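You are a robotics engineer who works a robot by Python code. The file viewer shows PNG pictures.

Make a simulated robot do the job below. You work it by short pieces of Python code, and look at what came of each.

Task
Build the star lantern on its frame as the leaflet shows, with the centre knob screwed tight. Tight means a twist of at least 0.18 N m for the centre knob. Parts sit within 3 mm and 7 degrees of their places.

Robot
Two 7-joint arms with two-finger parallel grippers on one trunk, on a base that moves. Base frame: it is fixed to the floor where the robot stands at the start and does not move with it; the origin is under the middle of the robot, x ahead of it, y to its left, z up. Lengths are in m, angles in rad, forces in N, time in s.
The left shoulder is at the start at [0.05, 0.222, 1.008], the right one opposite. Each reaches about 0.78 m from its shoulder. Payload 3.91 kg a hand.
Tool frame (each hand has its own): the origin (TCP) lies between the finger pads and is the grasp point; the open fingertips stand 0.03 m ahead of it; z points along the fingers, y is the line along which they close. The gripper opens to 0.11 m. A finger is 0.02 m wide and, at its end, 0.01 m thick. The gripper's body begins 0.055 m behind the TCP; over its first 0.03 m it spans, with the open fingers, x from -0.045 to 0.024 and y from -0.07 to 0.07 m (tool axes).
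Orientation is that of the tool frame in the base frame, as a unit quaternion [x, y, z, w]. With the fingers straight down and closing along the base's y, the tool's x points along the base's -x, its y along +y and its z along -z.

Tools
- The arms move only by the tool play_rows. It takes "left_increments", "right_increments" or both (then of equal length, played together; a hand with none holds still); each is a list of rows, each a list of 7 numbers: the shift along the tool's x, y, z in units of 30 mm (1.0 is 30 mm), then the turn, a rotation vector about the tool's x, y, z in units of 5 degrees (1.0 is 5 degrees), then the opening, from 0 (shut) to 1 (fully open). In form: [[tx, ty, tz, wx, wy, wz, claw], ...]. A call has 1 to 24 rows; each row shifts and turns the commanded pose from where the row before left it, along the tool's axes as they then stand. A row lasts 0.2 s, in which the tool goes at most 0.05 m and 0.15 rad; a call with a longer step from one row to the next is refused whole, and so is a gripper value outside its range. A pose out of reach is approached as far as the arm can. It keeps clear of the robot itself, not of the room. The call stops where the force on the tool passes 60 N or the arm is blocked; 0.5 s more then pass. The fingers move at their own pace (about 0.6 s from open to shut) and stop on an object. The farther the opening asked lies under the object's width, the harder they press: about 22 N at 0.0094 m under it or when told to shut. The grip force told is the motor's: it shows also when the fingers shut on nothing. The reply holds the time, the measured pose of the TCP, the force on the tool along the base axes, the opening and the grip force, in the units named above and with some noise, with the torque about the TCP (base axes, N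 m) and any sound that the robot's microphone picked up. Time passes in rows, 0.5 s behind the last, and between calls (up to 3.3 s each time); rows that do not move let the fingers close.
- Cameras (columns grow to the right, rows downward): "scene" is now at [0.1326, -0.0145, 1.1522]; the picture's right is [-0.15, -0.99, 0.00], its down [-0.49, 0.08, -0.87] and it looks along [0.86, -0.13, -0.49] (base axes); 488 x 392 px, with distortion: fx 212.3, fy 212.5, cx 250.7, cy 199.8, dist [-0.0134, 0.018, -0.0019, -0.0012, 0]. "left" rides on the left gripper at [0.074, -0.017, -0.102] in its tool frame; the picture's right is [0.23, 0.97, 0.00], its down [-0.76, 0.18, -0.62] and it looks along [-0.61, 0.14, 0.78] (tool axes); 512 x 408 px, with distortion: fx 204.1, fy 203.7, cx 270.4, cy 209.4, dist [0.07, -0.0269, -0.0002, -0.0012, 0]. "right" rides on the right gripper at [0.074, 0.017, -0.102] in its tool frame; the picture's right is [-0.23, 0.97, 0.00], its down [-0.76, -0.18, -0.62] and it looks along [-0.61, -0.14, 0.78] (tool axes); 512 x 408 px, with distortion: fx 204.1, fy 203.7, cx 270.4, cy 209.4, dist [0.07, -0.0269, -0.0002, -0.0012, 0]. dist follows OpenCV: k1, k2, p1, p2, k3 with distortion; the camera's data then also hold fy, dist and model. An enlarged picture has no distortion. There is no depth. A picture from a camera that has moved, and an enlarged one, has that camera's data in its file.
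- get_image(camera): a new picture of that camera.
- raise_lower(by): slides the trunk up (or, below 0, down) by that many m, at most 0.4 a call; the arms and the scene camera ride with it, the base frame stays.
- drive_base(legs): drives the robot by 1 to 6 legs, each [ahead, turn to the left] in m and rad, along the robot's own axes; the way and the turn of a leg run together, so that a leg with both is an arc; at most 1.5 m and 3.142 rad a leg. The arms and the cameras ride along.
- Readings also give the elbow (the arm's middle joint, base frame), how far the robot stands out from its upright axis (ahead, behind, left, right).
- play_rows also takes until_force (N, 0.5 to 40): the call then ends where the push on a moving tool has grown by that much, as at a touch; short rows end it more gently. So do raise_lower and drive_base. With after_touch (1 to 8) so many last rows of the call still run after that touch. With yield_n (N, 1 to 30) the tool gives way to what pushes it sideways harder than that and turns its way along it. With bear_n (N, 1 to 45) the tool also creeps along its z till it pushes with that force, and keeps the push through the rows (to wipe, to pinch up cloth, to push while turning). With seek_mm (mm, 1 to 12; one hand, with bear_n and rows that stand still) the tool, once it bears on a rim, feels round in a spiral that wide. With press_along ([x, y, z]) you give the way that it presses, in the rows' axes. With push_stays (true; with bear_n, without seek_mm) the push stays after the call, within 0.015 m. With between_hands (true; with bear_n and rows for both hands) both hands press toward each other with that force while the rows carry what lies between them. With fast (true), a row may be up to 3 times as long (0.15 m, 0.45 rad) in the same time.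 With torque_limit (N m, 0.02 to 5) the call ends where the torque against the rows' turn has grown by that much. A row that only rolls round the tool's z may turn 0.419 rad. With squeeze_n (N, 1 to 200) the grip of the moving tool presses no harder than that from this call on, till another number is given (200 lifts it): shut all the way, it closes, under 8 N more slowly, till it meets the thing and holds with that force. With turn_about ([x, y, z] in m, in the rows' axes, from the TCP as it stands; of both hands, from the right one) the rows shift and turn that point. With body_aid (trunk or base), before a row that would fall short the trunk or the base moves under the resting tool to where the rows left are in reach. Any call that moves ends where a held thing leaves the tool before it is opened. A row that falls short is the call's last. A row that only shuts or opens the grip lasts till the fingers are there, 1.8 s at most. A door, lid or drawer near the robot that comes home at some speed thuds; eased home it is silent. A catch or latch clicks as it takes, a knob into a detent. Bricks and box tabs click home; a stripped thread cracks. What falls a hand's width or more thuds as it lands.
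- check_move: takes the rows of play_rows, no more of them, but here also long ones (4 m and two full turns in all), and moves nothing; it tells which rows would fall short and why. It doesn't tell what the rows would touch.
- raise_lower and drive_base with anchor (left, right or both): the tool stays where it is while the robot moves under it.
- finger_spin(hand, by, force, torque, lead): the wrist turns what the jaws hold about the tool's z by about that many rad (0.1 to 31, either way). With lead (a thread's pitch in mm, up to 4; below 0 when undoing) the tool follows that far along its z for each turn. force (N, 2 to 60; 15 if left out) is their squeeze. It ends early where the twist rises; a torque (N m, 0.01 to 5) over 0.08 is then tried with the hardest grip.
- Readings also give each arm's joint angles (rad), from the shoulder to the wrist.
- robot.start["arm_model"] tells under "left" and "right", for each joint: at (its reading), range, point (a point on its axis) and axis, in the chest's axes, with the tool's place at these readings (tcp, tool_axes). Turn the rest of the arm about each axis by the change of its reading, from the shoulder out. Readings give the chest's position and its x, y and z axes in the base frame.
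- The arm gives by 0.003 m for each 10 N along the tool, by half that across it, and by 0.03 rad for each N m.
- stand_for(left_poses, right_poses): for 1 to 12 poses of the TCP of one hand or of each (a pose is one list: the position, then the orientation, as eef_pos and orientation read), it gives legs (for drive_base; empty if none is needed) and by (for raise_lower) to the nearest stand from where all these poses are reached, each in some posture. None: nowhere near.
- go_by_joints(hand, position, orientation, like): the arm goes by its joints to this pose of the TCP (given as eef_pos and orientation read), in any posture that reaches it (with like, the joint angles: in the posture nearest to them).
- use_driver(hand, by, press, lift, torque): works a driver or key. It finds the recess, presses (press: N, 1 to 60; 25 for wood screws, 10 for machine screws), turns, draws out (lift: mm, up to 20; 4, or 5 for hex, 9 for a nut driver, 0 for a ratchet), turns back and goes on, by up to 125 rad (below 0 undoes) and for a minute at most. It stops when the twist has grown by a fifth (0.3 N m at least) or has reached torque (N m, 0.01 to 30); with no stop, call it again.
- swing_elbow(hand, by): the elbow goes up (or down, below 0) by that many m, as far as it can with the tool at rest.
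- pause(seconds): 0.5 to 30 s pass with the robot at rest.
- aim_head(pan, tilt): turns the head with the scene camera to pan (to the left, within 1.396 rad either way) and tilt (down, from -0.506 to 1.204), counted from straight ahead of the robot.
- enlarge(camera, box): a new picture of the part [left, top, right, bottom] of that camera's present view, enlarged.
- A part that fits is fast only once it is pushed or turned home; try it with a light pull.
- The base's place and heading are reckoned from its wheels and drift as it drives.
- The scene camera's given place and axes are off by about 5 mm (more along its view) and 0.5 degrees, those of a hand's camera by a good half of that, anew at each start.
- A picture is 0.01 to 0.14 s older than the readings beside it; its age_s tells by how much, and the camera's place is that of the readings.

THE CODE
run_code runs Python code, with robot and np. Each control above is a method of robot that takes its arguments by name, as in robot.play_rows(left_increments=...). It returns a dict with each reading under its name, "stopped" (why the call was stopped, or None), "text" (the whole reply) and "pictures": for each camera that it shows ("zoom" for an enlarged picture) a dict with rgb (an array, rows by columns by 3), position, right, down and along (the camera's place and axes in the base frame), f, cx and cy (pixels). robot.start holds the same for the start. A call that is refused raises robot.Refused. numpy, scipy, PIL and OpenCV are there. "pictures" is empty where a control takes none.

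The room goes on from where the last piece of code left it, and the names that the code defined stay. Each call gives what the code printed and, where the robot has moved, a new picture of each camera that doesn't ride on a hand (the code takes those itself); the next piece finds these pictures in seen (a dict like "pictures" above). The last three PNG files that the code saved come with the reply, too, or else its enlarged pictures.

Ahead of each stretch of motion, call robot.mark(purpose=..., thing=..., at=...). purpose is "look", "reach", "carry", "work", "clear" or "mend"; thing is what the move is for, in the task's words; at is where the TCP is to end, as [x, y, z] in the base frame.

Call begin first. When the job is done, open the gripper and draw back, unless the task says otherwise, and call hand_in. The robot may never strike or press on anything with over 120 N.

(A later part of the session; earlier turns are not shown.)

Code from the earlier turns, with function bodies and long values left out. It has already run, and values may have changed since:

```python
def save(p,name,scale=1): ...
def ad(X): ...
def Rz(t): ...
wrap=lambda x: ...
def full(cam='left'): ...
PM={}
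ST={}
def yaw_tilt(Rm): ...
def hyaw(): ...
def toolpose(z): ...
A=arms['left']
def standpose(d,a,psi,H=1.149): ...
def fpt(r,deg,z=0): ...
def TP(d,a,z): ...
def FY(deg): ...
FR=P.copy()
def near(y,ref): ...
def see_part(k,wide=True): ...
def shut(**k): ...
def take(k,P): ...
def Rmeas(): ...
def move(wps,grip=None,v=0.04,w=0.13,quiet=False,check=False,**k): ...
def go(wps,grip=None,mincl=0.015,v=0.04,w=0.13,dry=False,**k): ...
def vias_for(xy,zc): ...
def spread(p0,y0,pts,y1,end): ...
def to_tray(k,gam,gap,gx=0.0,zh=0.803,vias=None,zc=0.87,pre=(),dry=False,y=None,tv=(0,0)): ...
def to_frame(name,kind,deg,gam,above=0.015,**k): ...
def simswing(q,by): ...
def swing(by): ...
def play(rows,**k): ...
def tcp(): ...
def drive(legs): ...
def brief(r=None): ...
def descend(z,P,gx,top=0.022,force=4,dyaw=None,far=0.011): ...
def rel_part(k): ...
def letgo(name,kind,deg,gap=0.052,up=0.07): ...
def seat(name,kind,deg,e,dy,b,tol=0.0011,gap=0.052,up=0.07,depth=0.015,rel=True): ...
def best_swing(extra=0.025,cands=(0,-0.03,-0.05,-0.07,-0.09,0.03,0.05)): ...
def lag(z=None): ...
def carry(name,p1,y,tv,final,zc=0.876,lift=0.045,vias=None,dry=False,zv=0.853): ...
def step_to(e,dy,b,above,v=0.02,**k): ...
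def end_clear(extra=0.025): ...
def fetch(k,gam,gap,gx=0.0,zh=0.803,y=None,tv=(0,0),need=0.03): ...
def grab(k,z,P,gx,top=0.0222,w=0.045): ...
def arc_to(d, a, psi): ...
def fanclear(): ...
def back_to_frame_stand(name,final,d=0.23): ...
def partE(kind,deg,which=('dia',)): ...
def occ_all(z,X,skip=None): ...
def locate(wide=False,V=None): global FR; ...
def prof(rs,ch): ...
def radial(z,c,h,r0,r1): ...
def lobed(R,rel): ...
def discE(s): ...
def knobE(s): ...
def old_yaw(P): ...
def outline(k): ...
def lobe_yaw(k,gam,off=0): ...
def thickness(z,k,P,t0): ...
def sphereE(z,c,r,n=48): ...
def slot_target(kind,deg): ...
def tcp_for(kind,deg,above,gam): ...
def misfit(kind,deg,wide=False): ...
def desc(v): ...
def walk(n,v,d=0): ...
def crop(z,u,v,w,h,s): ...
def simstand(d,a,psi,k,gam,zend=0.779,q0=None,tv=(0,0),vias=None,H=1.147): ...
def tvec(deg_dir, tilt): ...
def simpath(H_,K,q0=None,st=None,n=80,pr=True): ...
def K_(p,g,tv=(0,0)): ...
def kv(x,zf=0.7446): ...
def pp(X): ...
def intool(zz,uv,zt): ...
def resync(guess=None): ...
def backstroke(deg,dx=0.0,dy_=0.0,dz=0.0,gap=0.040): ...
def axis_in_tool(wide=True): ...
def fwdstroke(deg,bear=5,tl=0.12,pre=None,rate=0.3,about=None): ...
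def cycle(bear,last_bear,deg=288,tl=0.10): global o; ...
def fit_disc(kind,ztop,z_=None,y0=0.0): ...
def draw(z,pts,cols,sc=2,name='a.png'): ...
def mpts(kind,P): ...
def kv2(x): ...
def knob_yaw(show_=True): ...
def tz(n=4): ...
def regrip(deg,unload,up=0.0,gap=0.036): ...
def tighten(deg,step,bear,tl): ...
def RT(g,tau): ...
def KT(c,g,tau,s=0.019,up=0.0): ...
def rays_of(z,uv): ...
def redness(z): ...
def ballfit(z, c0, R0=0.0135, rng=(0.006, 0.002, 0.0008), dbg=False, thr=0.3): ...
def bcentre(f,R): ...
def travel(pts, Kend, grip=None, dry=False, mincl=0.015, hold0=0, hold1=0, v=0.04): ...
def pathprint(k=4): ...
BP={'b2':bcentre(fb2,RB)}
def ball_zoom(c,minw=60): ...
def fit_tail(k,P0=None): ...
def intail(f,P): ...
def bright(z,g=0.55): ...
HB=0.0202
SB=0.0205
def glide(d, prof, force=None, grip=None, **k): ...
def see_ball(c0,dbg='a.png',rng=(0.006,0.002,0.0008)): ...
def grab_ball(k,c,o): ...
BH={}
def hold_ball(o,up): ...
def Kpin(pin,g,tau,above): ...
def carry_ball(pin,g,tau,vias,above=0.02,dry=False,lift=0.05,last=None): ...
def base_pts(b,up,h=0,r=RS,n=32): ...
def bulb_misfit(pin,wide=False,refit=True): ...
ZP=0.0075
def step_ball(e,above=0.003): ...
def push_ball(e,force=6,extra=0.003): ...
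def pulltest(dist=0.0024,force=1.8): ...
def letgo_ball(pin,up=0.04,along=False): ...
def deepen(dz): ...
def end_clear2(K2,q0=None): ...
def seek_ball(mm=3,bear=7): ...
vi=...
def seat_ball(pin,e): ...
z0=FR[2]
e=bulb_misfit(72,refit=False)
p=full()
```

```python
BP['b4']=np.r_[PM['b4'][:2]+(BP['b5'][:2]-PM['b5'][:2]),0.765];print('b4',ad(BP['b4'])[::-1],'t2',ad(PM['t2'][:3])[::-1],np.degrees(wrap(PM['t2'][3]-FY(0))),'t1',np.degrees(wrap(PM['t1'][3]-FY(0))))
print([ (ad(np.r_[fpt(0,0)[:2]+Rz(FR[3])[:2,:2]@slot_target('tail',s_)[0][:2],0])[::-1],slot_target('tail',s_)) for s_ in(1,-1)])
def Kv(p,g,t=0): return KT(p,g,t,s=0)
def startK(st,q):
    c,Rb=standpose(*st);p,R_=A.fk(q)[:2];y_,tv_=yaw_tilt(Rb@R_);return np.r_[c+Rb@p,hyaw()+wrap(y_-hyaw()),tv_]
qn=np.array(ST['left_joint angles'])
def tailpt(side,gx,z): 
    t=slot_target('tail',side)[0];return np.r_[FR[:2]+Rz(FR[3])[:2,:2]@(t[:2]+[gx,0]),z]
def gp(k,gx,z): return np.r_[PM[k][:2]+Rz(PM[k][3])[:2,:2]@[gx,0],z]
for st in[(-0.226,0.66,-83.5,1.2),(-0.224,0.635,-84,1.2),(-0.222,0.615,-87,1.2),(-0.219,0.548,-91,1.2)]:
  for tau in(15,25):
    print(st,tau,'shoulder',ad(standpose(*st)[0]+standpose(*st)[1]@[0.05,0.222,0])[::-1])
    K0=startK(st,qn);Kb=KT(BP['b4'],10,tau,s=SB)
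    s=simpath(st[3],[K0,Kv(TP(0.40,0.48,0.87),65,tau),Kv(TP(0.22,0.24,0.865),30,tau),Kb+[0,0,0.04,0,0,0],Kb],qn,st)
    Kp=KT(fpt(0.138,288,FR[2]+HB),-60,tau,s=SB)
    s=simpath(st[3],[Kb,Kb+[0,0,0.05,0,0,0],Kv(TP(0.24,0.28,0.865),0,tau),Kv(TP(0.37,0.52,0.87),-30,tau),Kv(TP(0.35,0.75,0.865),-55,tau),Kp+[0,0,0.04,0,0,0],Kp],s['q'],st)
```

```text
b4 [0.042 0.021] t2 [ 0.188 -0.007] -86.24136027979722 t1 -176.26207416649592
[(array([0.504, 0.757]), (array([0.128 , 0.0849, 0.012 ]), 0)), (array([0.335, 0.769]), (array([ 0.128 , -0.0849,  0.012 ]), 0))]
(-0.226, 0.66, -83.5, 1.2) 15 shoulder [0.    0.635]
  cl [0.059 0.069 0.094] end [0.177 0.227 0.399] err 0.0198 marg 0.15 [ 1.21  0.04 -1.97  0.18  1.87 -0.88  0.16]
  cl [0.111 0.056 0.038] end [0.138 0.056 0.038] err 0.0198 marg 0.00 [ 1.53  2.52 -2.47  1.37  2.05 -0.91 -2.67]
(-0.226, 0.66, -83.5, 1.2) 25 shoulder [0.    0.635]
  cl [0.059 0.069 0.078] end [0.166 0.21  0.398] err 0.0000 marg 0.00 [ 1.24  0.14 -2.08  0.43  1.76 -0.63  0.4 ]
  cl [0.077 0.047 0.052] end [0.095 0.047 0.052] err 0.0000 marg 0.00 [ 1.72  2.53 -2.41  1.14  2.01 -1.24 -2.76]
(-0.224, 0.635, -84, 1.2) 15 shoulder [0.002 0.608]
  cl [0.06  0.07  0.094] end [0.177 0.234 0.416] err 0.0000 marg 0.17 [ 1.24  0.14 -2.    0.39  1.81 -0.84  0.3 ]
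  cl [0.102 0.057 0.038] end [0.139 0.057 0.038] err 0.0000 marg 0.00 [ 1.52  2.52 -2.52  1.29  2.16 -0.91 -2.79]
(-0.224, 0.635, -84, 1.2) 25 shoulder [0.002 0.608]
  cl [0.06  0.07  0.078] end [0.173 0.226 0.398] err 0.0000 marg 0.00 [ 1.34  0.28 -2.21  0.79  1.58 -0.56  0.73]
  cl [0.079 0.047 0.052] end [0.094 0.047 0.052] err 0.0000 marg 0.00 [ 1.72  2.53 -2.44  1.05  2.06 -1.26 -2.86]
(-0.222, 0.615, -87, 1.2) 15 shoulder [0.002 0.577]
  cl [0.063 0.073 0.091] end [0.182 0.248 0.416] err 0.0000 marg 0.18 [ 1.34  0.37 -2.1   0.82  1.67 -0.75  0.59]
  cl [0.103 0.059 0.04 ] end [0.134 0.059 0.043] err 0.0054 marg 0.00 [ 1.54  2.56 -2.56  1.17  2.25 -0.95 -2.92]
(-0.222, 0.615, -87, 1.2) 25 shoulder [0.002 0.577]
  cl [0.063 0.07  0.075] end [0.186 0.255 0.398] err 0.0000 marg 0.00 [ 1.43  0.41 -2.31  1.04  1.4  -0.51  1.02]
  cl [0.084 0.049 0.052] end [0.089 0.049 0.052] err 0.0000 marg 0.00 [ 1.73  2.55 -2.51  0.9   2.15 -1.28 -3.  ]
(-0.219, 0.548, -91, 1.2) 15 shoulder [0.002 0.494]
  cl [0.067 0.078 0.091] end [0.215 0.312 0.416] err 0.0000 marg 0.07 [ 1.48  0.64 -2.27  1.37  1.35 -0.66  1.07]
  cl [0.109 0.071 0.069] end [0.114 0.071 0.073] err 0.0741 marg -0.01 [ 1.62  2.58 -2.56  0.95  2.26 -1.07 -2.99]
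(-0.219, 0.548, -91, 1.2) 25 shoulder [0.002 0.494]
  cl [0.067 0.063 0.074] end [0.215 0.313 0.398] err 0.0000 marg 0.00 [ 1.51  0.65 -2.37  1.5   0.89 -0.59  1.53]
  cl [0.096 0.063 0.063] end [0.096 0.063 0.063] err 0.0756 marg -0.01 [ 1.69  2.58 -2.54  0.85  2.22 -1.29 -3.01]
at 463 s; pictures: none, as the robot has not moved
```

```python
def seq(st,tau,gp_,gx=0.05):
    print(st,'tau',tau,'g',gp_)
    K0=startK(st,qn);Kb=KT(BP['b4'],10,tau,s=SB)
    s=simpath(st[3],[K0,Kv(TP(0.40,0.48,0.87),65,tau),Kv(TP(0.22,0.24,0.865),30,tau),Kb+[0,0,0.04,0,0,0],Kb],qn,st)
    Kp=KT(fpt(0.138,288,FR[2]+HB),gp_,tau,s=SB)
    s=simpath(st[3],[Kb,Kb+[0,0,0.05,0,0,0],Kv(TP(0.24,0.28,0.865),0,tau),Kv(TP(0.38,0.52,0.87),gp_/2,tau),Kv(TP(0.36,0.75,0.865),gp_,tau),Kp+[0,0,0.04,0,0,0],Kp],s['q'],st)
    return s,Kp
for st,tau,g_ in[((-0.222,0.64,-82,1.2),18,-60),((-0.222,0.64,-82,1.2),18,-40),((-0.222,0.64,-82,1.2),18,-20),((-0.222,0.64,-82,1.16),15,-45),((-0.23,0.707,-80,1.2),18,-60)]:
    s,Kp=seq(st,tau,g_)
    Kt=Kv(gp('t1',0.05,0.779),3.7)
    s=simpath(st[3],[Kp,Kp+[0,0,0.045,0,0,0],Kv(TP(0.37,0.72,0.865),g_,10),Kv(TP(0.36,0.5,0.865),-10,4),Kv(TP(0.15,0.33,0.83),3.7),Kt],s['q'],st)
    Kf=Kv(tailpt(1,0.05,0.7855),180)
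    s=simpath(st[3],[Kt,Kt+[0,0,0.05,0,0,0],Kv(TP(0.30,0.40,0.86),70),Kv(TP(0.48,0.62,0.85),165),Kf+[0,0,0.03,0,0,0],Kf],s['q'],st)
```

```text
(-0.222, 0.64, -82, 1.2) tau 18 g -60
  cl [0.059 0.069 0.089] end [0.174 0.228 0.41 ] err 0.0000 marg 0.12 [ 1.21  0.05 -1.99  0.28  1.8  -0.8   0.25]
  cl [0.096 0.054 0.042] end [0.124 0.054 0.042] err 0.0000 marg 0.00 [ 1.59  2.53 -2.45  1.28  2.05 -1.03 -2.74]
  cl [0.071 0.054 0.042] end [0.071 0.082 0.159] err 0.0000 marg 0.00 [ 0.97  1.02 -1.59  1.75  1.14 -1.12  0.69]
  cl [0.071 0.082 0.121] end [0.142 0.167 0.209] err 0.0193 marg 0.07 [ 1.2   1.75 -2.49  1.    2.68 -0.69  1.57]
(-0.222, 0.64, -82, 1.2) tau 18 g -40
  cl [0.059 0.069 0.089] end [0.174 0.228 0.41 ] err 0.0000 marg 0.12 [ 1.21  0.05 -1.99  0.28  1.8  -0.8   0.25]
  cl [0.093 0.05  0.025] end [0.134 0.05  0.025] err 0.0000 marg 0.00 [ 1.55  2.53 -2.51  1.28  2.25 -0.93 -2.56]
  cl [0.039 0.05  0.025] end [0.039 0.05  0.159] err 0.0000 marg 0.00 [ 0.7   0.99 -1.24  1.75  1.04 -1.25  0.62]
  cl [0.039 0.05  0.121] end [0.143 0.169 0.21 ] err 0.0184 marg 0.03 [ 1.02  1.71 -2.4   0.99  2.84 -0.67  1.5 ]
(-0.222, 0.64, -82, 1.2) tau 18 g -20
  cl [0.059 0.069 0.089] end [0.174 0.228 0.41 ] err 0.0000 marg 0.12 [ 1.21  0.05 -1.99  0.28  1.8  -0.8   0.25]
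  cl [0.092 0.042 0.016] end [0.143 0.042 0.016] err 0.0000 marg 0.00 [ 1.52  2.56 -2.54  1.31  2.4  -0.83 -2.34]
  cl [-0.018 -0.004  0.016] end [-0.018 -0.004  0.159] err 0.0000 marg 0.00 [ 0.36  0.86 -0.75  1.75  0.87 -1.46  0.47]
  cl [-0.018 -0.004  0.121] end [0.143 0.17  0.21 ] err 0.0182 marg 0.00 [ 0.98  1.7  -2.38  0.99  2.86 -0.67  1.49]
(-0.222, 0.64, -82, 1.16) tau 15 g -45
  cl [0.022 0.032 0.094] end [0.149 0.216 0.416] err 0.0000 marg 0.30 [ 1.31  0.14 -1.9   0.46  1.69 -0.92  0.33]
  cl [0.071 0.055 0.025] end [0.143 0.055 0.025] err 0.0000 marg 0.00 [ 1.33  2.51 -2.45  1.44  2.32 -0.85 -2.6 ]
  cl [0.132 0.055 0.025] end [0.157 0.177 0.15 ] err 0.0227 marg -0.00 [-1.15  2.46  0.28  1.91  1.62 -0.52  0.83]
  cl [0.112 0.143 0.121] end [0.112 0.155 0.219] err 0.0222 marg -0.01 [ 0.79  1.74 -2.18  0.98  2.86 -0.73  1.47]
(-0.23, 0.707, -80, 1.2) tau 18 g -60
  cl [0.055 0.062 0.089] end [0.167 0.196 0.388] err 0.1020 marg 0.02 [ 1.31  0.04 -1.62  0.26  1.5  -0.83  0.25]
  cl [0.09  0.039 0.042] end [0.101 0.039 0.042] err 0.0949 marg 0.00 [ 1.72  2.53 -2.32  1.46  1.77 -1.12 -2.43]
  cl [0.098 0.039 0.042] end [0.098 0.1   0.159] err 0.0000 marg 0.00 [ 1.37  0.74 -2.08  1.43  1.5  -0.92  0.57]
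  cl [0.098 0.1   0.121] end [0.126 0.153 0.219] err 0.0000 marg 0.01 [ 1.2   1.52 -2.53  0.84  2.78 -0.74  1.64]
at 463 s; pictures: none, as the robot has not moved
```

```python
S1=(-0.222,0.635,-82.5,1.2);SF=(-0.219,0.548,-91,1.2);S0=(-0.23,0.707,-80,1.2)
def wH(st,h): return st[:3]+(h,)
def tail_place(st,q,Kt,side,g0,gx=0.05):
    Kf=Kv(tailpt(side,gx,0.7855),0);d_=0.34 if side<0 else 0.46
    return simpath(st[3],[Kt,Kt+[0,0,0.05,0,0,0],Kv(TP(0.30,0.40,0.86),g0*0.6),Kv(TP(d_+0.02,0.60,0.85),g0*0.1),Kf+[0,0,0.03,0,0,0],Kf],q,st),Kf
for st in(S1,S0):
    s,Kp=seq(st,18,-62)
    Kt=Kv(gp('t1',0.05,0.779),-176.3)
    s=simpath(st[3],[Kp,Kp+[0,0,0.045,0,0,0],Kv(TP(0.38,0.72,0.865),-75,10),Kv(TP(0.37,0.5,0.865),-115,4),Kv(TP(0.15,0.33,0.83),-176.3),Kt],s['q'],st)
    for side in(-1,1): print(' side',side,end='');tail_place(st,s['q'],Kt,side,-176)
print('t2')
for h in(1.2,1.16):
    st=wH(SF,h);K0=startK(st,qn);Kt=Kv(gp('t2',0.05,0.779),-86.2)
    s=simpath(h,[K0,Kv(TP(0.36,0.36,0.87),20),Kv(TP(0.2,0.1,0.85),-70),Kt+[0,0,0.03,0,0,0],Kt],qn,st)
    Kf=Kv(tailpt(-1,0.05,0.7855),0)
    simpath(h,[Kt,Kt+[0,0,0.05,0,0,0],Kv(TP(0.27,0.28,0.86),-55),Kv(TP(0.37,0.55,0.85),-10),Kf+[0,0,0.03,0,0,0],Kf],s['q'],st)
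    q1=simpath(h,[Kt,Kt+[0,0,0.04,0,0,0],Kv(TP(0.2,0.05,0.86),-86)],s['q'],st,pr=False)['q']
    st=wH(S0,h);K0=startK(st,q1);K0[3]=FY(-86)+wrap(K0[3]-FY(-86));Kf=Kv(tailpt(1,0.05,0.7855),0)
    simpath(h,[K0,Kv(TP(0.36,0.42,0.86),-45),Kv(TP(0.48,0.62,0.85),-5),Kf+[0,0,0.03,0,0,0],Kf],q1,st)
```

```text
(-0.222, 0.635, -82.5, 1.2) tau 18 g -62
  cl [0.059 0.069 0.089] end [0.172 0.225 0.41 ] err 0.0000 marg 0.13 [ 1.25  0.14 -2.03  0.47  1.76 -0.77  0.37]
  cl [0.096 0.055 0.044] end [0.125 0.055 0.044] err 0.0000 marg 0.00 [ 1.59  2.53 -2.46  1.26  2.06 -1.03 -2.79]
  cl [0.09  0.055 0.044] end [0.09  0.102 0.209] err 0.0000 marg 0.00 [ 1.13  1.03 -1.8   1.77  1.18 -1.03 -2.4 ]
 side -1  cl [0.09  0.08  0.049] end [0.165 0.08  0.049] err 0.0000 marg 0.14 [ 1.28  2.2  -2.43  1.73  1.62 -0.47 -0.77]
 side 1  cl [0.075 0.088 0.112] end [0.075 0.088 0.218] err 0.0000 marg 0.01 [ 2.1   2.08 -2.53  0.83  1.71 -1.05 -1.37]
(-0.23, 0.707, -80, 1.2) tau 18 g -62
  cl [0.055 0.062 0.089] end [0.167 0.196 0.388] err 0.1020 marg 0.02 [ 1.31  0.04 -1.62  0.26  1.5  -0.83  0.25]
  cl [0.09  0.038 0.044] end [0.099 0.038 0.044] err 0.0949 marg 0.00 [ 1.73  2.53 -2.32  1.46  1.75 -1.14 -2.45]
  cl [0.099 0.038 0.044] end [0.105 0.106 0.209] err 0.0000 marg 0.00 [ 1.41  0.73 -2.14  1.43  1.53 -0.89 -2.57]
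 side -1  cl [0.105 0.066 0.049] end [0.116 0.066 0.049] err 0.0000 marg 0.16 [ 1.66  2.19 -2.4   1.77  1.32 -0.84 -0.55]
 side 1  cl [0.105 0.106 0.112] end [0.125 0.153 0.218] err 0.0000 marg 0.06 [ 1.15  1.52 -2.47  0.84  2.77 -0.74 -1.5 ]
t2
  cl [0.067 0.078 0.152] end [0.211 0.298 0.496] err 0.0000 marg 0.30 [ 1.28  0.55 -2.03  0.65  1.93 -1.01 -1.5 ]
  cl [0.121 0.069 0.051] end [0.164 0.069 0.055] err 0.0074 marg 0.00 [ 1.4   2.55 -2.56  1.49  1.98 -0.53 -1.42]
  cl [0.126 0.137 0.139] end [0.126 0.153 0.218] err 0.0000 marg 0.01 [ 1.2   1.52 -2.53  0.84  2.78 -0.74 -1.5 ]
  cl [0.029 0.045 0.152] end [0.184 0.282 0.496] err 0.0000 marg 0.30 [ 1.34  0.65 -1.92  0.82  1.78 -1.09 -1.4 ]
  cl [0.092 0.068 0.049] end [0.154 0.068 0.049] err 0.0000 marg 0.00 [ 1.21  2.51 -2.54  1.59  2.22 -0.46 -1.55]
  cl [0.085 0.115 0.139] end [0.085 0.115 0.218] err 0.0000 marg 0.09 [ 1.75  1.8  -2.48  0.98  2.   -0.96 -1.18]
at 463 s; pictures: none, as the robot has not moved
```

```python
robot.mark(purpose='reach',thing='red bulb',at=[float(x) for x in KT(BP['b4'],10,18,s=SB)[:3]])
leg=arc_to(-0.222,0.628,-83)
drive([[leg[0]/1.03,leg[1]/1.03]]);brief()
p=tcp()[0];print(ad(p)[::-1],p[2])
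vi=[TP(0.48,0.62,0.865),TP(0.37,0.44,0.87),TP(0.21,0.24,0.865),TP(0.055,0.06,0.84)]
for g_ in(10,30):
    travel(vi,KT(BP['b4'],g_,18,s=SB+0.036),grip=0.040/0.11,dry=True,hold1=1);fanclear();s=end_clear2(KT(BP['b4'],g_,18,s=SB))
pathprint()
```

```text
leg 0.077 -0.05 -> d -0.219
stand d,a [-0.22  0.63] psi -83.0 None
t 464.2 tcp d,a [0.565 0.727] z 0.832 gam 91.9 tilt [-21.  -13.2] dp [-1.  -0.5  2.4] dv [0.1  0.08 0.22] F [0.9, 0.1, -0.3] T [0.02, 0.0, 0.01] gap 0.0397 0.0
   q [2.035, 2.251, -2.265, 0.984, 1.335, -0.735, 0.358] elbow z 1.1237 H 1.2131 clear [0.072 0.082 0.223] stop: 
[0.565 0.727] 0.83098
sim rows 24 w 0.13 cl [0.072 0.082 0.079] err 0.0000 q [ 1.39  0.27 -2.17  0.81  1.71 -0.72  0.61] marg 0.00 step 0.08 elz 1.151 | every row is in reach
fan clearance 0.125
   with descent [0.072 0.082 0.079] err 0.0000 [ 1.24  0.14 -2.09  0.48  1.79 -0.73  0.39]
sim rows 24 w 0.13 cl [0.072 0.082 0.08 ] err 0.0000 q [ 1.38  0.2  -2.16  0.74  1.61 -0.82  1.03] marg 0.00 step 0.08 elz 1.146 | every row is in reach
fan clearance 0.14
   with descent [0.072 0.082 0.08 ] err 0.0000 [ 1.22  0.06 -2.08  0.36  1.7  -0.81  0.78]
    [0.565 0.727] 0.831 91.9 24.9
    [0.546 0.705] 0.841 89.7 24.7
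    [0.516 0.668] 0.855 86.1 24.3
    [0.486 0.629] 0.864 82.4 23.9
    [0.459 0.587] 0.867 78.7 23.3
    [0.433 0.544] 0.868 75.1 22.8
    [0.408 0.501] 0.869 71.5 22.5
    [0.382 0.459] 0.87 67.8 22.1
    [0.354 0.417] 0.87 64.2 21.9
    [0.324 0.377] 0.869 60.5 21.5
    [0.293 0.339] 0.869 56.9 21.1
    [0.261 0.3  ] 0.867 53.2 20.6
    [0.228 0.262] 0.866 49.6 20.2
    [0.196 0.224] 0.864 45.8 19.8
    [0.164 0.185] 0.862 41.3 19.2
    [0.132 0.148] 0.858 36.7 18.7
    [0.099 0.11 ] 0.852 32.7 18.3
    [0.067 0.073] 0.844 30.3 18.0
    [0.041 0.044] 0.827 30.0 18.0
at 464 s; pictures: scene
```

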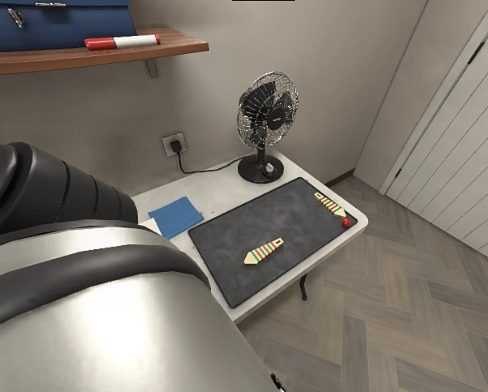

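```python
travel(vi,KT(BP['b4'],8,20,s=SB+0.036),grip=0.040/0.11,hold1=1)
c,o,z,f=see_ball(BP['b4'],rng=(0.011,0.003,0.0008))
p=full(); save(p,'now.png',2)
try:
    P0=PM['t2'].copy();P0[:2]+=c[:2]-PM['b4'][:2];Pt5,zt5=fit_tail('t2',P0);print(ad(Pt5[:3])[::-1]);draw(zt5,[mpts('tail',Pt5)],['cyan'],name='b.png')
    Rt_=toolpose(z)[1];Kg=c-Rt_@[0,0,SB];tp=mpts('tail',Pt5);tl=(tp-Kg)@Rt_
    for sg in(1,-1):
        dx=np.maximum(0,abs(tl[:,0])-0.010);dy_=np.maximum(0,abs(tl[:,1]-sg*0.025)-0.005);dz=np.maximum(0,tl[:,2]-0.03);print('finger',sg,'to tail',np.sqrt(dx**2+dy_**2+dz**2).min()*1000)
except Exception as ex: print(ex)
```

```text
sim rows 24 w 0.13 cl [0.072 0.082 0.078] err 0.0000 q [ 1.41  0.29 -2.2   0.87  1.67 -0.67  0.64] marg 0.00 step 0.07 elz 1.155 | every row is in reach
t 469.6 tcp d,a [0.041 0.041] z 0.8207 gam 8.0 tilt [-12.3  15.5] dp [ 0.6 -0.2  2.6] dv [ 0.04 -0.25 -0.08] F [0.2, 0.0, -0.4] T [-0.02, 0.0, 0.0] gap 0.0397 0.1
   q [1.323, 0.34, -1.941, 0.873, 1.449, -0.782, 0.635] elbow z 1.1364 H 1.2126 clear [0.171 0.219 0.398] stop: 
   end error [ 0.2 -0.1  1. ]
ball [0.038 0.018] z 0.7654 in tool [-0.53 -3.29 58.72] n 78 rms 0.054
t2 vs map [-5.34 -3.11 -1.    0.38] 58 0.07
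[ 0.188 -0.013]
finger 1 to tail 10.44163391163548
finger -1 to tail 43.75234434120314
at 470 s; pictures: scene, a.png, now.png, b.png
```

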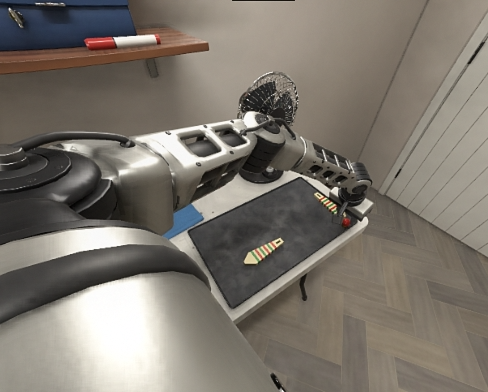

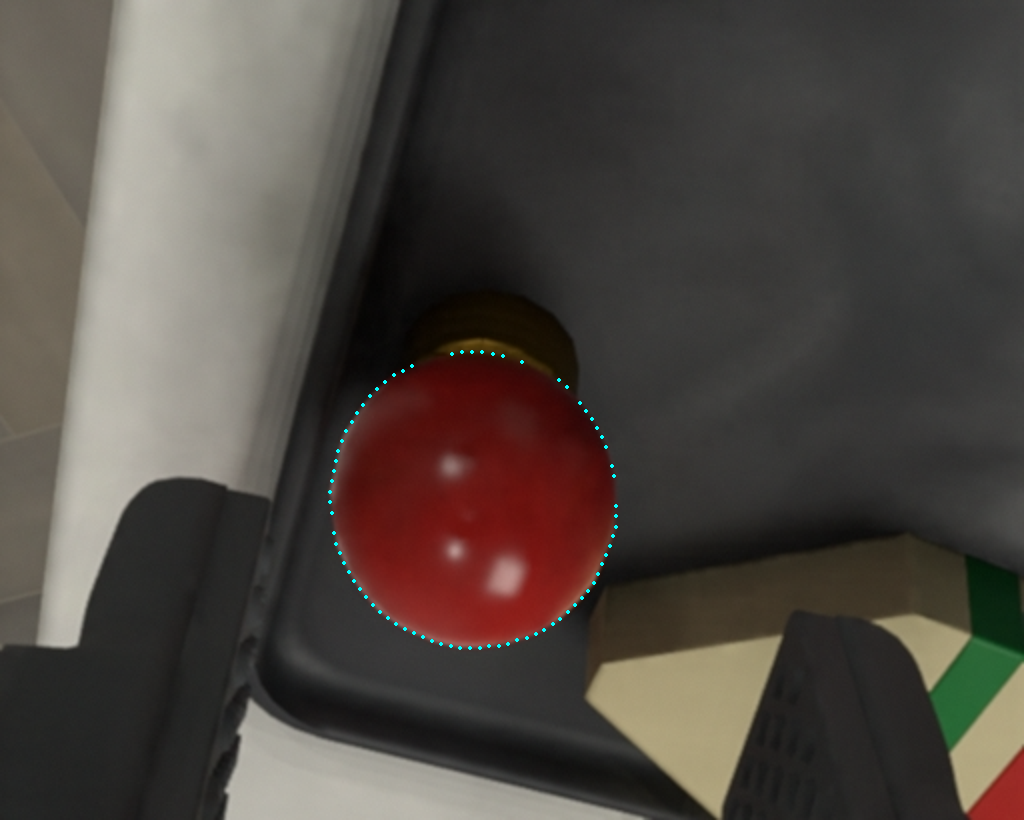

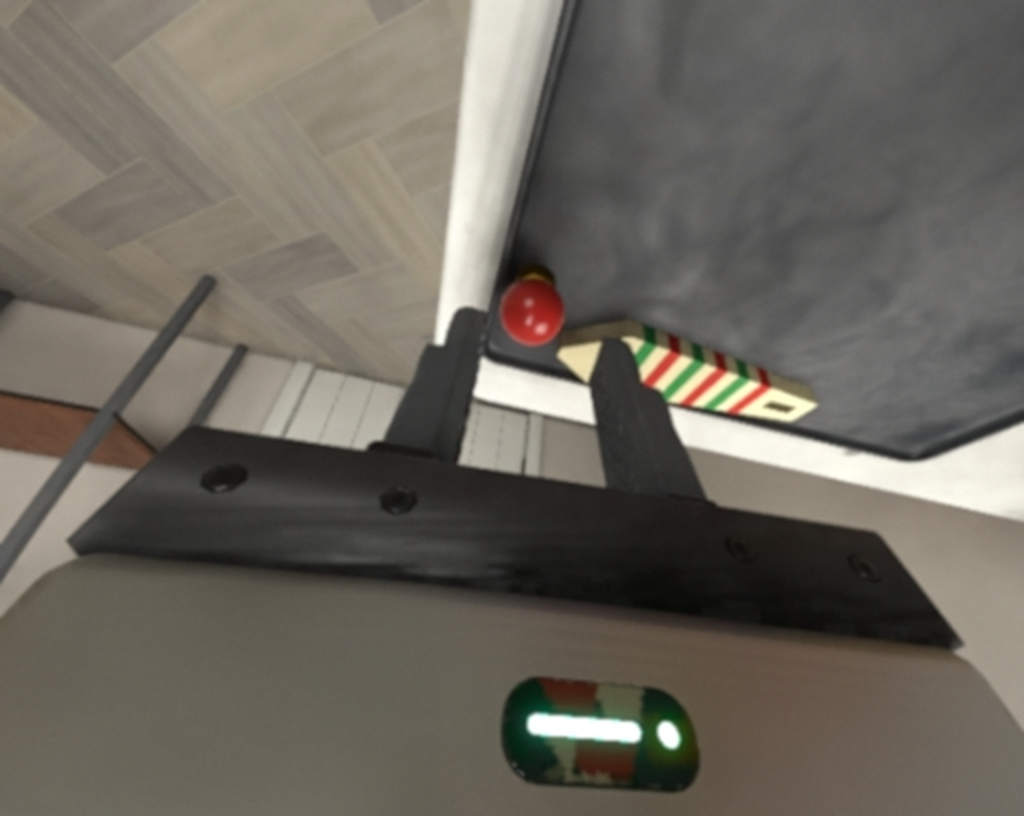

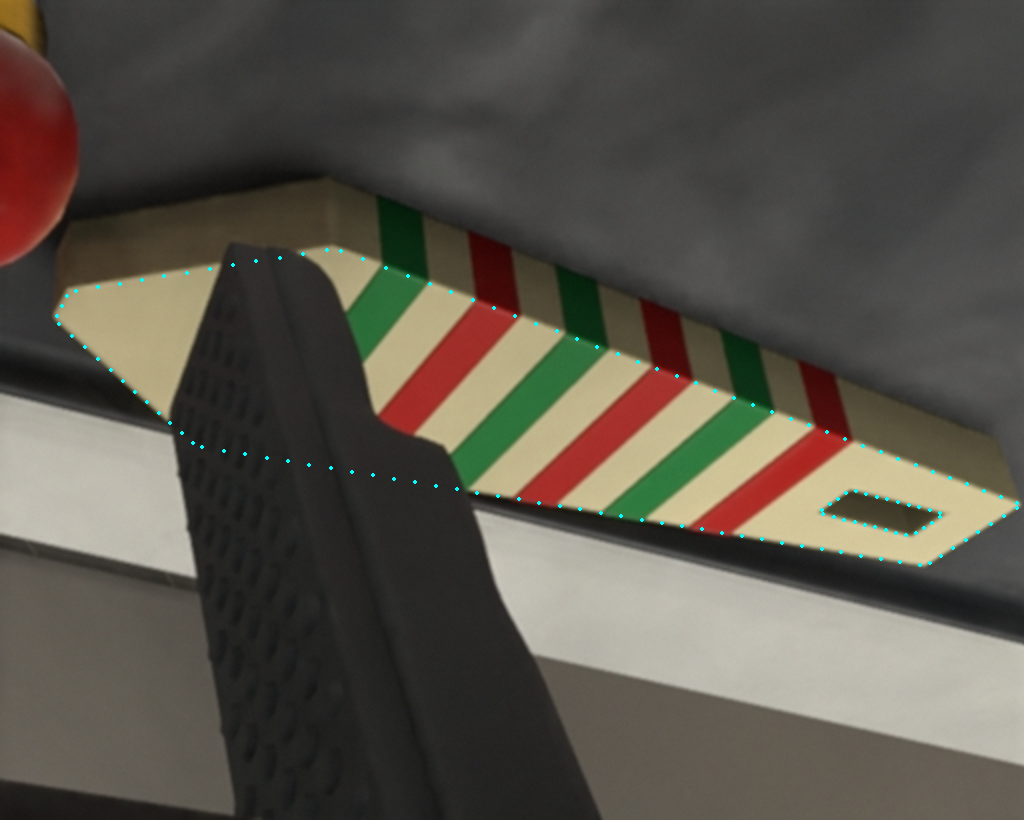

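```python
PM['t2'][:]=Pt5
SB=0.0218
c,o,ok=grab_ball('b4',c,o)
if ok:
    Pt6,_=fit_tail('t2');c,o,z,f=see_ball(c,rng=(0.003,0.0015,0.0008),dbg=False);pt,Rt_=toolpose(z)
    c2=f['pc']+f['v']*(Pt6[2]-0.012+HB-f['pc'][2])/f['v'][2];o2=Rt_.T@(c2-pt);print('by floor',o2*1000,'by size',o*1000)
    draw(bright(z),[f['pts'],base_pts(c2-[0,0,HB],np.array([0,0,1.]))],['cyan','lime'])
    hold_ball((o+o2)/2,BH['up'])
    vi=[TP(0.22,0.25,0.862),TP(0.37,0.52,0.87),TP(0.36,0.72,0.87),TP(0.315,0.835,0.848)]
    for g_ in(-55,-65):
        carry_ball(288,g_,20,vi,dry=True);fanclear();end_clear(0.03)
    pathprint()
```

```text
t 471.6 tcp d,a [0.039 0.026] z 0.7858 gam 8.0 tilt [-12.3  15.5] dp [-0.9 -1.1  1.2] dv [ 0.05 -0.2   0.04] F [-1.1, 0.2, -0.5] T [0.0, 0.01, -0.01] gap 0.0397 0.1
   q [1.199, 0.197, -1.866, 0.553, 1.524, -0.747, 0.429] elbow z 1.1007 H 1.2126 clear [0.171 0.219 0.407] stop: 
ball [0.039 0.019] z 0.7647 in tool [-0.81 -1.13 20.59] n 71 rms 0.068
t 472.3 tcp d,a [0.038 0.025] z 0.7858 gam 8.0 tilt [-12.3  15.5] dp [-1.1 -0.6  0.8] dv [ 0.04 -0.17  0.04] F [0.4, -0.5, -0.3] T [0.01, 0.0, -0.02] gap 0.0252 22.3
   q [1.197, 0.188, -1.862, 0.539, 1.525, -0.75, 0.424] elbow z 1.098 H 1.2126 clear [0.172 0.22  0.409] stop: 
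ball [0.037 0.019] z 0.7662 in tool [ 0.29 -0.17 19.78] n 57 rms 0.067
t2 vs map [1.79 1.94 2.16 0.08] 57 0.085
ball [0.037 0.019] z 0.7662 in tool [ 0.24 -0.18 19.83] n 53 rms 0.055
by floor [-0.1802 -0.0756 20.5768] by size [ 0.2442 -0.1751 19.8253]
sim rows 24 w 0.14 cl [0.142 0.069 0.043] err 0.0000 q [ 1.57  2.56 -2.43  1.24  2.12 -1.09 -2.75] marg 0.00 step 0.08 elz 1.197 | every row is in reach
fan clearance 0.099
   with descent [0.116 0.052 0.04 ] err 0.0000 q4 1.14
sim rows 24 w 0.14 cl [0.138 0.069 0.054] err 0.0000 q [ 1.59  2.56 -2.4   1.25  2.01 -1.13 -2.84] marg 0.00 step 0.08 elz 1.192 | every row is in reach
fan clearance 0.098
   with descent [0.112 0.052 0.05 ] err 0.0000 q4 1.16
    [0.038 0.027] 0.785 8.0 19.9
    [0.041 0.03 ] 0.818 7.7 19.9
    [0.064 0.056] 0.848 4.9 19.9
    [0.101 0.1  ] 0.854 0.3 19.9
    [0.138 0.144] 0.857 -4.2 19.9
    [0.175 0.189] 0.859 -8.8 20.0
    [0.209 0.235] 0.861 -13.4 20.0
    [0.242 0.283] 0.864 -18.0 19.8
    [0.272 0.332] 0.866 -22.4 19.7
    [0.301 0.382] 0.867 -26.8 19.6
    [0.328 0.433] 0.869 -31.3 19.7
    [0.354 0.485] 0.87 -36.0 19.8
    [0.374 0.538] 0.87 -40.9 20.0
    [0.381 0.595] 0.87 -45.5 20.1
    [0.374 0.652] 0.87 -49.8 20.0
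    [0.362 0.709] 0.87 -54.2 20.0
    [0.346 0.764] 0.866 -59.5 20.0
    [0.324 0.816] 0.855 -64.2 20.0
    [0.305 0.852] 0.829 -65.0 20.0
at 472 s; pictures: scene, a.png
```

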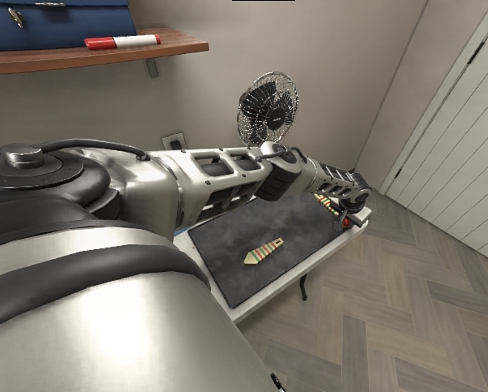

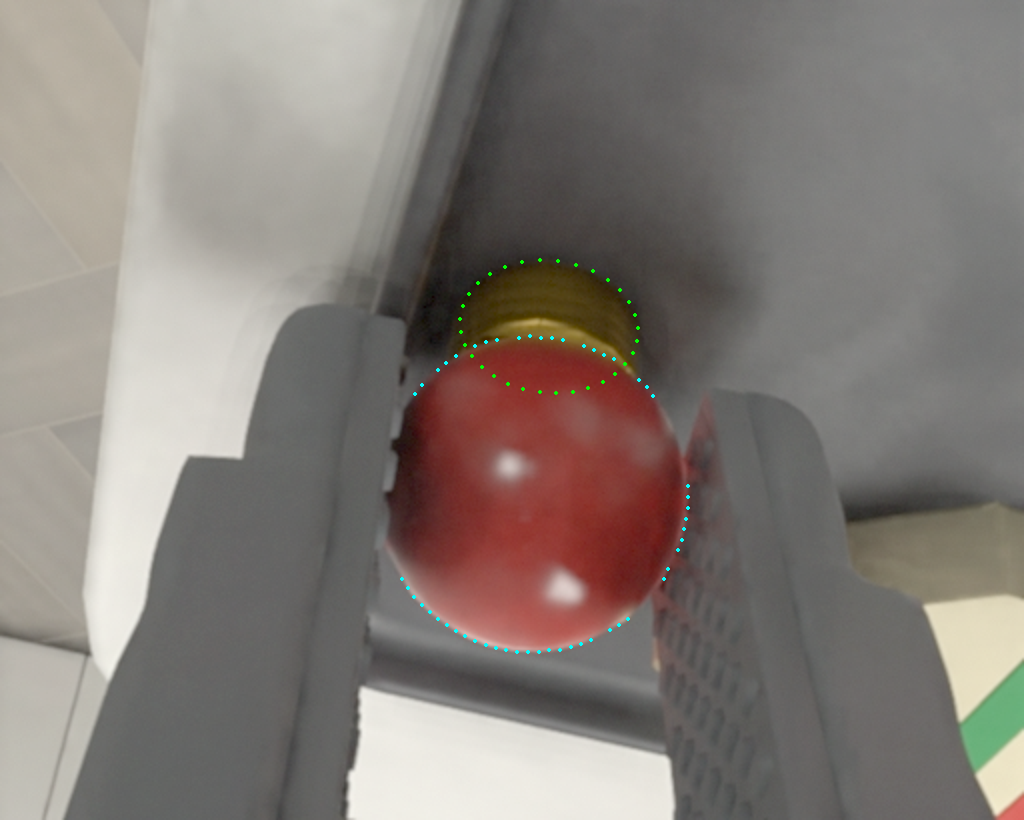

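```python
hold_ball(o2,BH['up'])
carry_ball(288,-58,20,vi)
e=bulb_misfit(288,True,refit=False)
p=full(); save(p,'now.png',2)
ST['Qd']=np.array([np.r_[tcp()[0],hyaw(),yaw_tilt(tcp()[1])[1]]]*2);s=end_clear(0.03)
```

```text
sim rows 24 w 0.14 cl [0.141 0.069 0.046] err 0.0000 q [ 1.58  2.56 -2.42  1.24  2.09 -1.1  -2.78] marg 0.00 step 0.08 elz 1.196 | every row is in reach
t 477.6 tcp d,a [0.301 0.859] z 0.8173 gam -58.0 tilt [ 9.2 17.8] dp [-1.8 -1.  -0.8] dv [-0.18  0.1   0.05] F [0.5, 0.2, 0.9] T [-0.04, 0.02, -0.02] gap 0.0252 21.9
   q [1.573, 2.562, -2.421, 1.244, 2.098, -1.1, -2.775] elbow z 1.1958 H 1.2112 clear [0.141 0.069 0.046] stop: 
   end error [-0.7 -0.4 -0.3]
frame moved [-0.8  0.  -1.1] yaw -0.02 tilt [ 0.24 -0.18] n 267 / 288 rms 0.096
ball in tool by size [-0.09  0.05 20.83] by old range [-0.    0.02 20.66] was [-0.18 -0.08 20.58] n 46 rms 0.078
to go world [  1.73  -0.56 -19.35] tool [ 1.68 -0.32 -0.62] bulb lean [ 0.21 -0.05]
   with descent [0.115 0.053 0.043] err 0.0000 q4 1.16
at 478 s; pictures: scene, a.png, now.png
```

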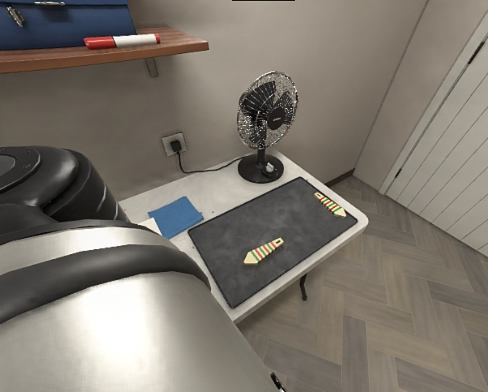

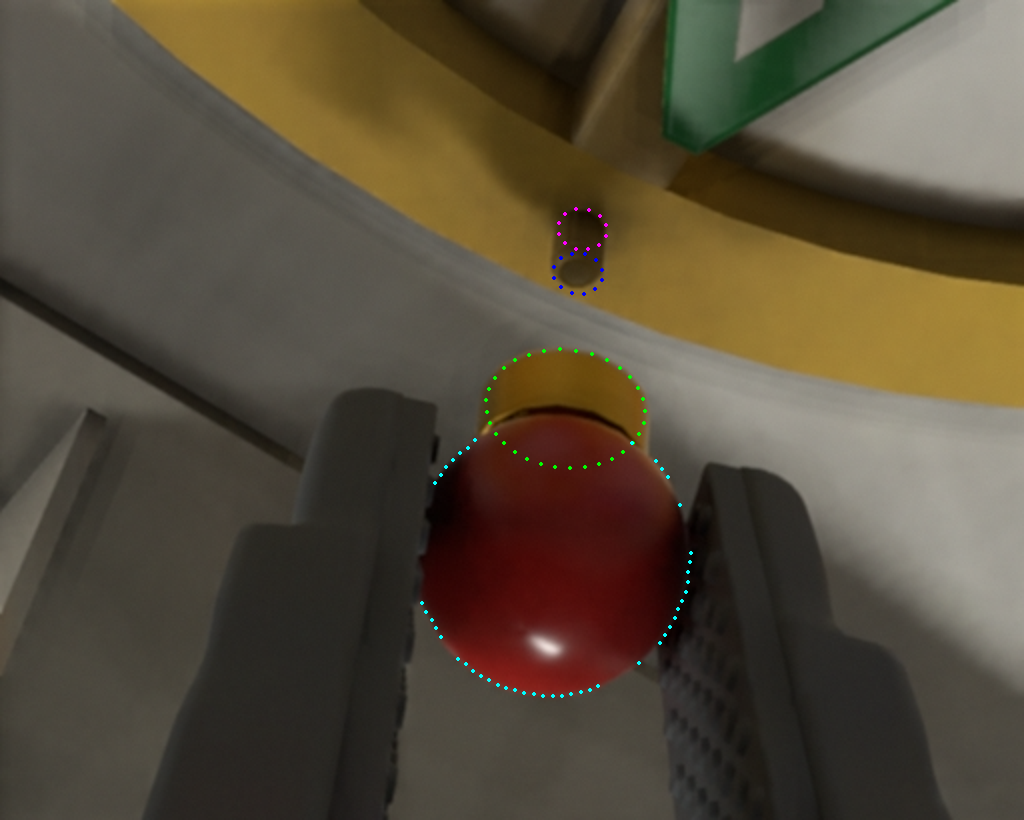

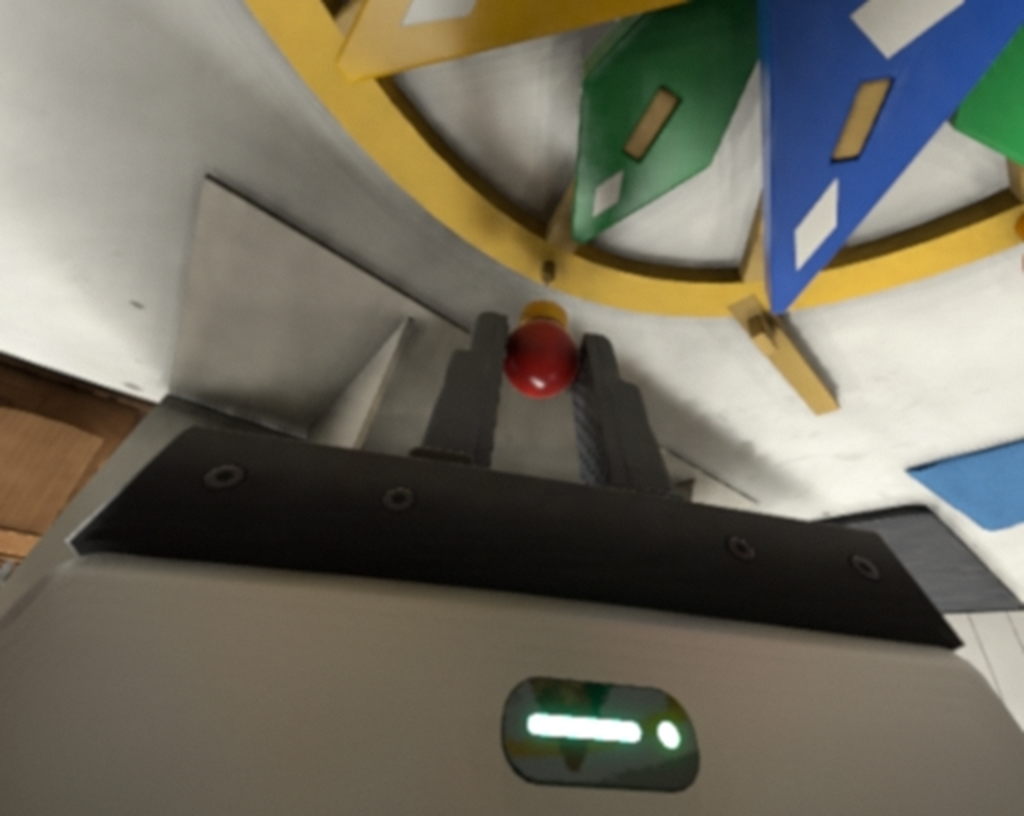

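```python
e,snap=seat_ball(288,e)
if snap and e[2]>0.006:
    F0=max(0,ST['left_ft_force'][2]);z0=FR[2];r=pulltest(0.0018+0.0002*F0,1.5+0.7*F0);e=bulb_misfit(288,refit=False);print('frame rise',(FR[2]-z0)*1000)
    if e[2]>0.0062 and r['stopped']: letgo_ball(288,up=0.044)
p=full(); save(p,'now.png',2)
```

```text
t 478.5 tcp d,a [0.301 0.86 ] z 0.8005 gam -58.0 tilt [ 9.3 17.8] dp [-1.1  0.2 -1.9] dv [-0.05  0.05  0.02] F [-0.1, 0.4, 0.3] T [0.01, -0.02, 0.0] gap 0.0252 21.8
   q [1.635, 2.55, -2.456, 1.185, 2.08, -1.098, -2.791] elbow z 1.18 H 1.2112 clear [0.125 0.06  0.046] stop: 
frame moved [-0.6 -0.7  1. ] yaw 0.08 tilt [0.22 0.02] n 260 / 280 rms 0.129
ball in tool by size [-0.16 -0.03 20.71] by old range [-0.1  -0.04 20.62] was [-0.18 -0.08 20.58] n 50 rms 0.064
to go world [-0.43 -0.33 -3.25] tool [-0.21  0.49  0.08] bulb lean [ 0.29 -0.08]
t 480.3 tcp d,a [0.302 0.862] z 0.7915 gam -58.1 tilt [ 9.  17.8] dp [0.9 1.3 0. ] dv [-0.26  0.1   0.06] F [-0.4, -0.3, 0.1] T [-0.03, 0.03, 0.02] gap 0.0252 22.0
   q [1.674, 2.548, -2.475, 1.155, 2.068, -1.094, -2.8] elbow z 1.1721 H 1.2112 clear [0.116 0.053 0.044] stop: stopped in row 6 (left hand): the force on the tool changed by as much as w
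    ['heard: snap']
frame moved [ 0.4  1.3 -0.7] yaw -0.06 tilt [0.2 0. ] n 260 / 282 rms 0.135
ball in tool by size [-0.25 -0.02 20.85] by old range [-0.12 -0.05 20.61] was [-0.18 -0.08 20.58] n 55 rms 0.061
to go world [-0.54  0.02  6.73] tool [-0.46  0.23  0.17] bulb lean [0.28 0.09]
snap True in by 6.7 F [-0.4, -0.3, 0.1]
t 481.3 tcp d,a [0.301 0.861] z 0.7908 gam -58.0 tilt [ 9.  17.8] dp [-0.2  1.4  0. ] dv [-0.22  0.09  0.05] F [0.4, 0.2, 0.5] T [-0.07, 0.02, -0.03] gap 0.0252 21.8
   q [1.674, 2.55, -2.473, 1.157, 2.068, -1.094, -2.8] elbow z 1.1698 H 1.2112 clear [0.116 0.053 0.044] stop: stopped in row 3 (left hand): the force on the tool changed by as much as w
frame moved [-1.4  0.8 -0.5] yaw -0.12 tilt [ 0.26 -0.02] n 261 / 282 rms 0.13
ball in tool by size [ 0.23 -0.21 20.17] by old range [-0.05 -0.14 20.66] was [-0.18 -0.08 20.58] n 47 rms 0.068
to go world [-0.53  0.03  6.68] tool [-0.45  0.23  0.17] bulb lean [0.26 0.01]
frame rise -0.5341446029201169
t 483.0 tcp d,a [0.301 0.862] z 0.8356 gam -57.9 tilt [ 9.  17.8] dp [0.3 1.6 0.8] dv [-0.19  0.07  0.04] F [-0.6, -0.7, -0.5] T [0.01, 0.0, 0.01] gap 0.0399 0.0
   q [1.499, 2.564, -2.398, 1.288, 2.143, -1.096, -2.782] elbow z 1.2143 H 1.2107 clear [0.158 0.082 0.048] stop: 
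frame moved [-0.4 -0.4  0.1] yaw -0.03 tilt [0.08 0.02] n 255 / 283 rms 0.118
ball [0.292 0.857] z 0.7708 in tool [15.26  0.08 62.02] n 65 rms 0.074
bulb vs place: by size [0.65 0.15 0.66] at nominal height [0.15 0.32 0.  ]
at 483 s; pictures: scene, a.png, now.png
```

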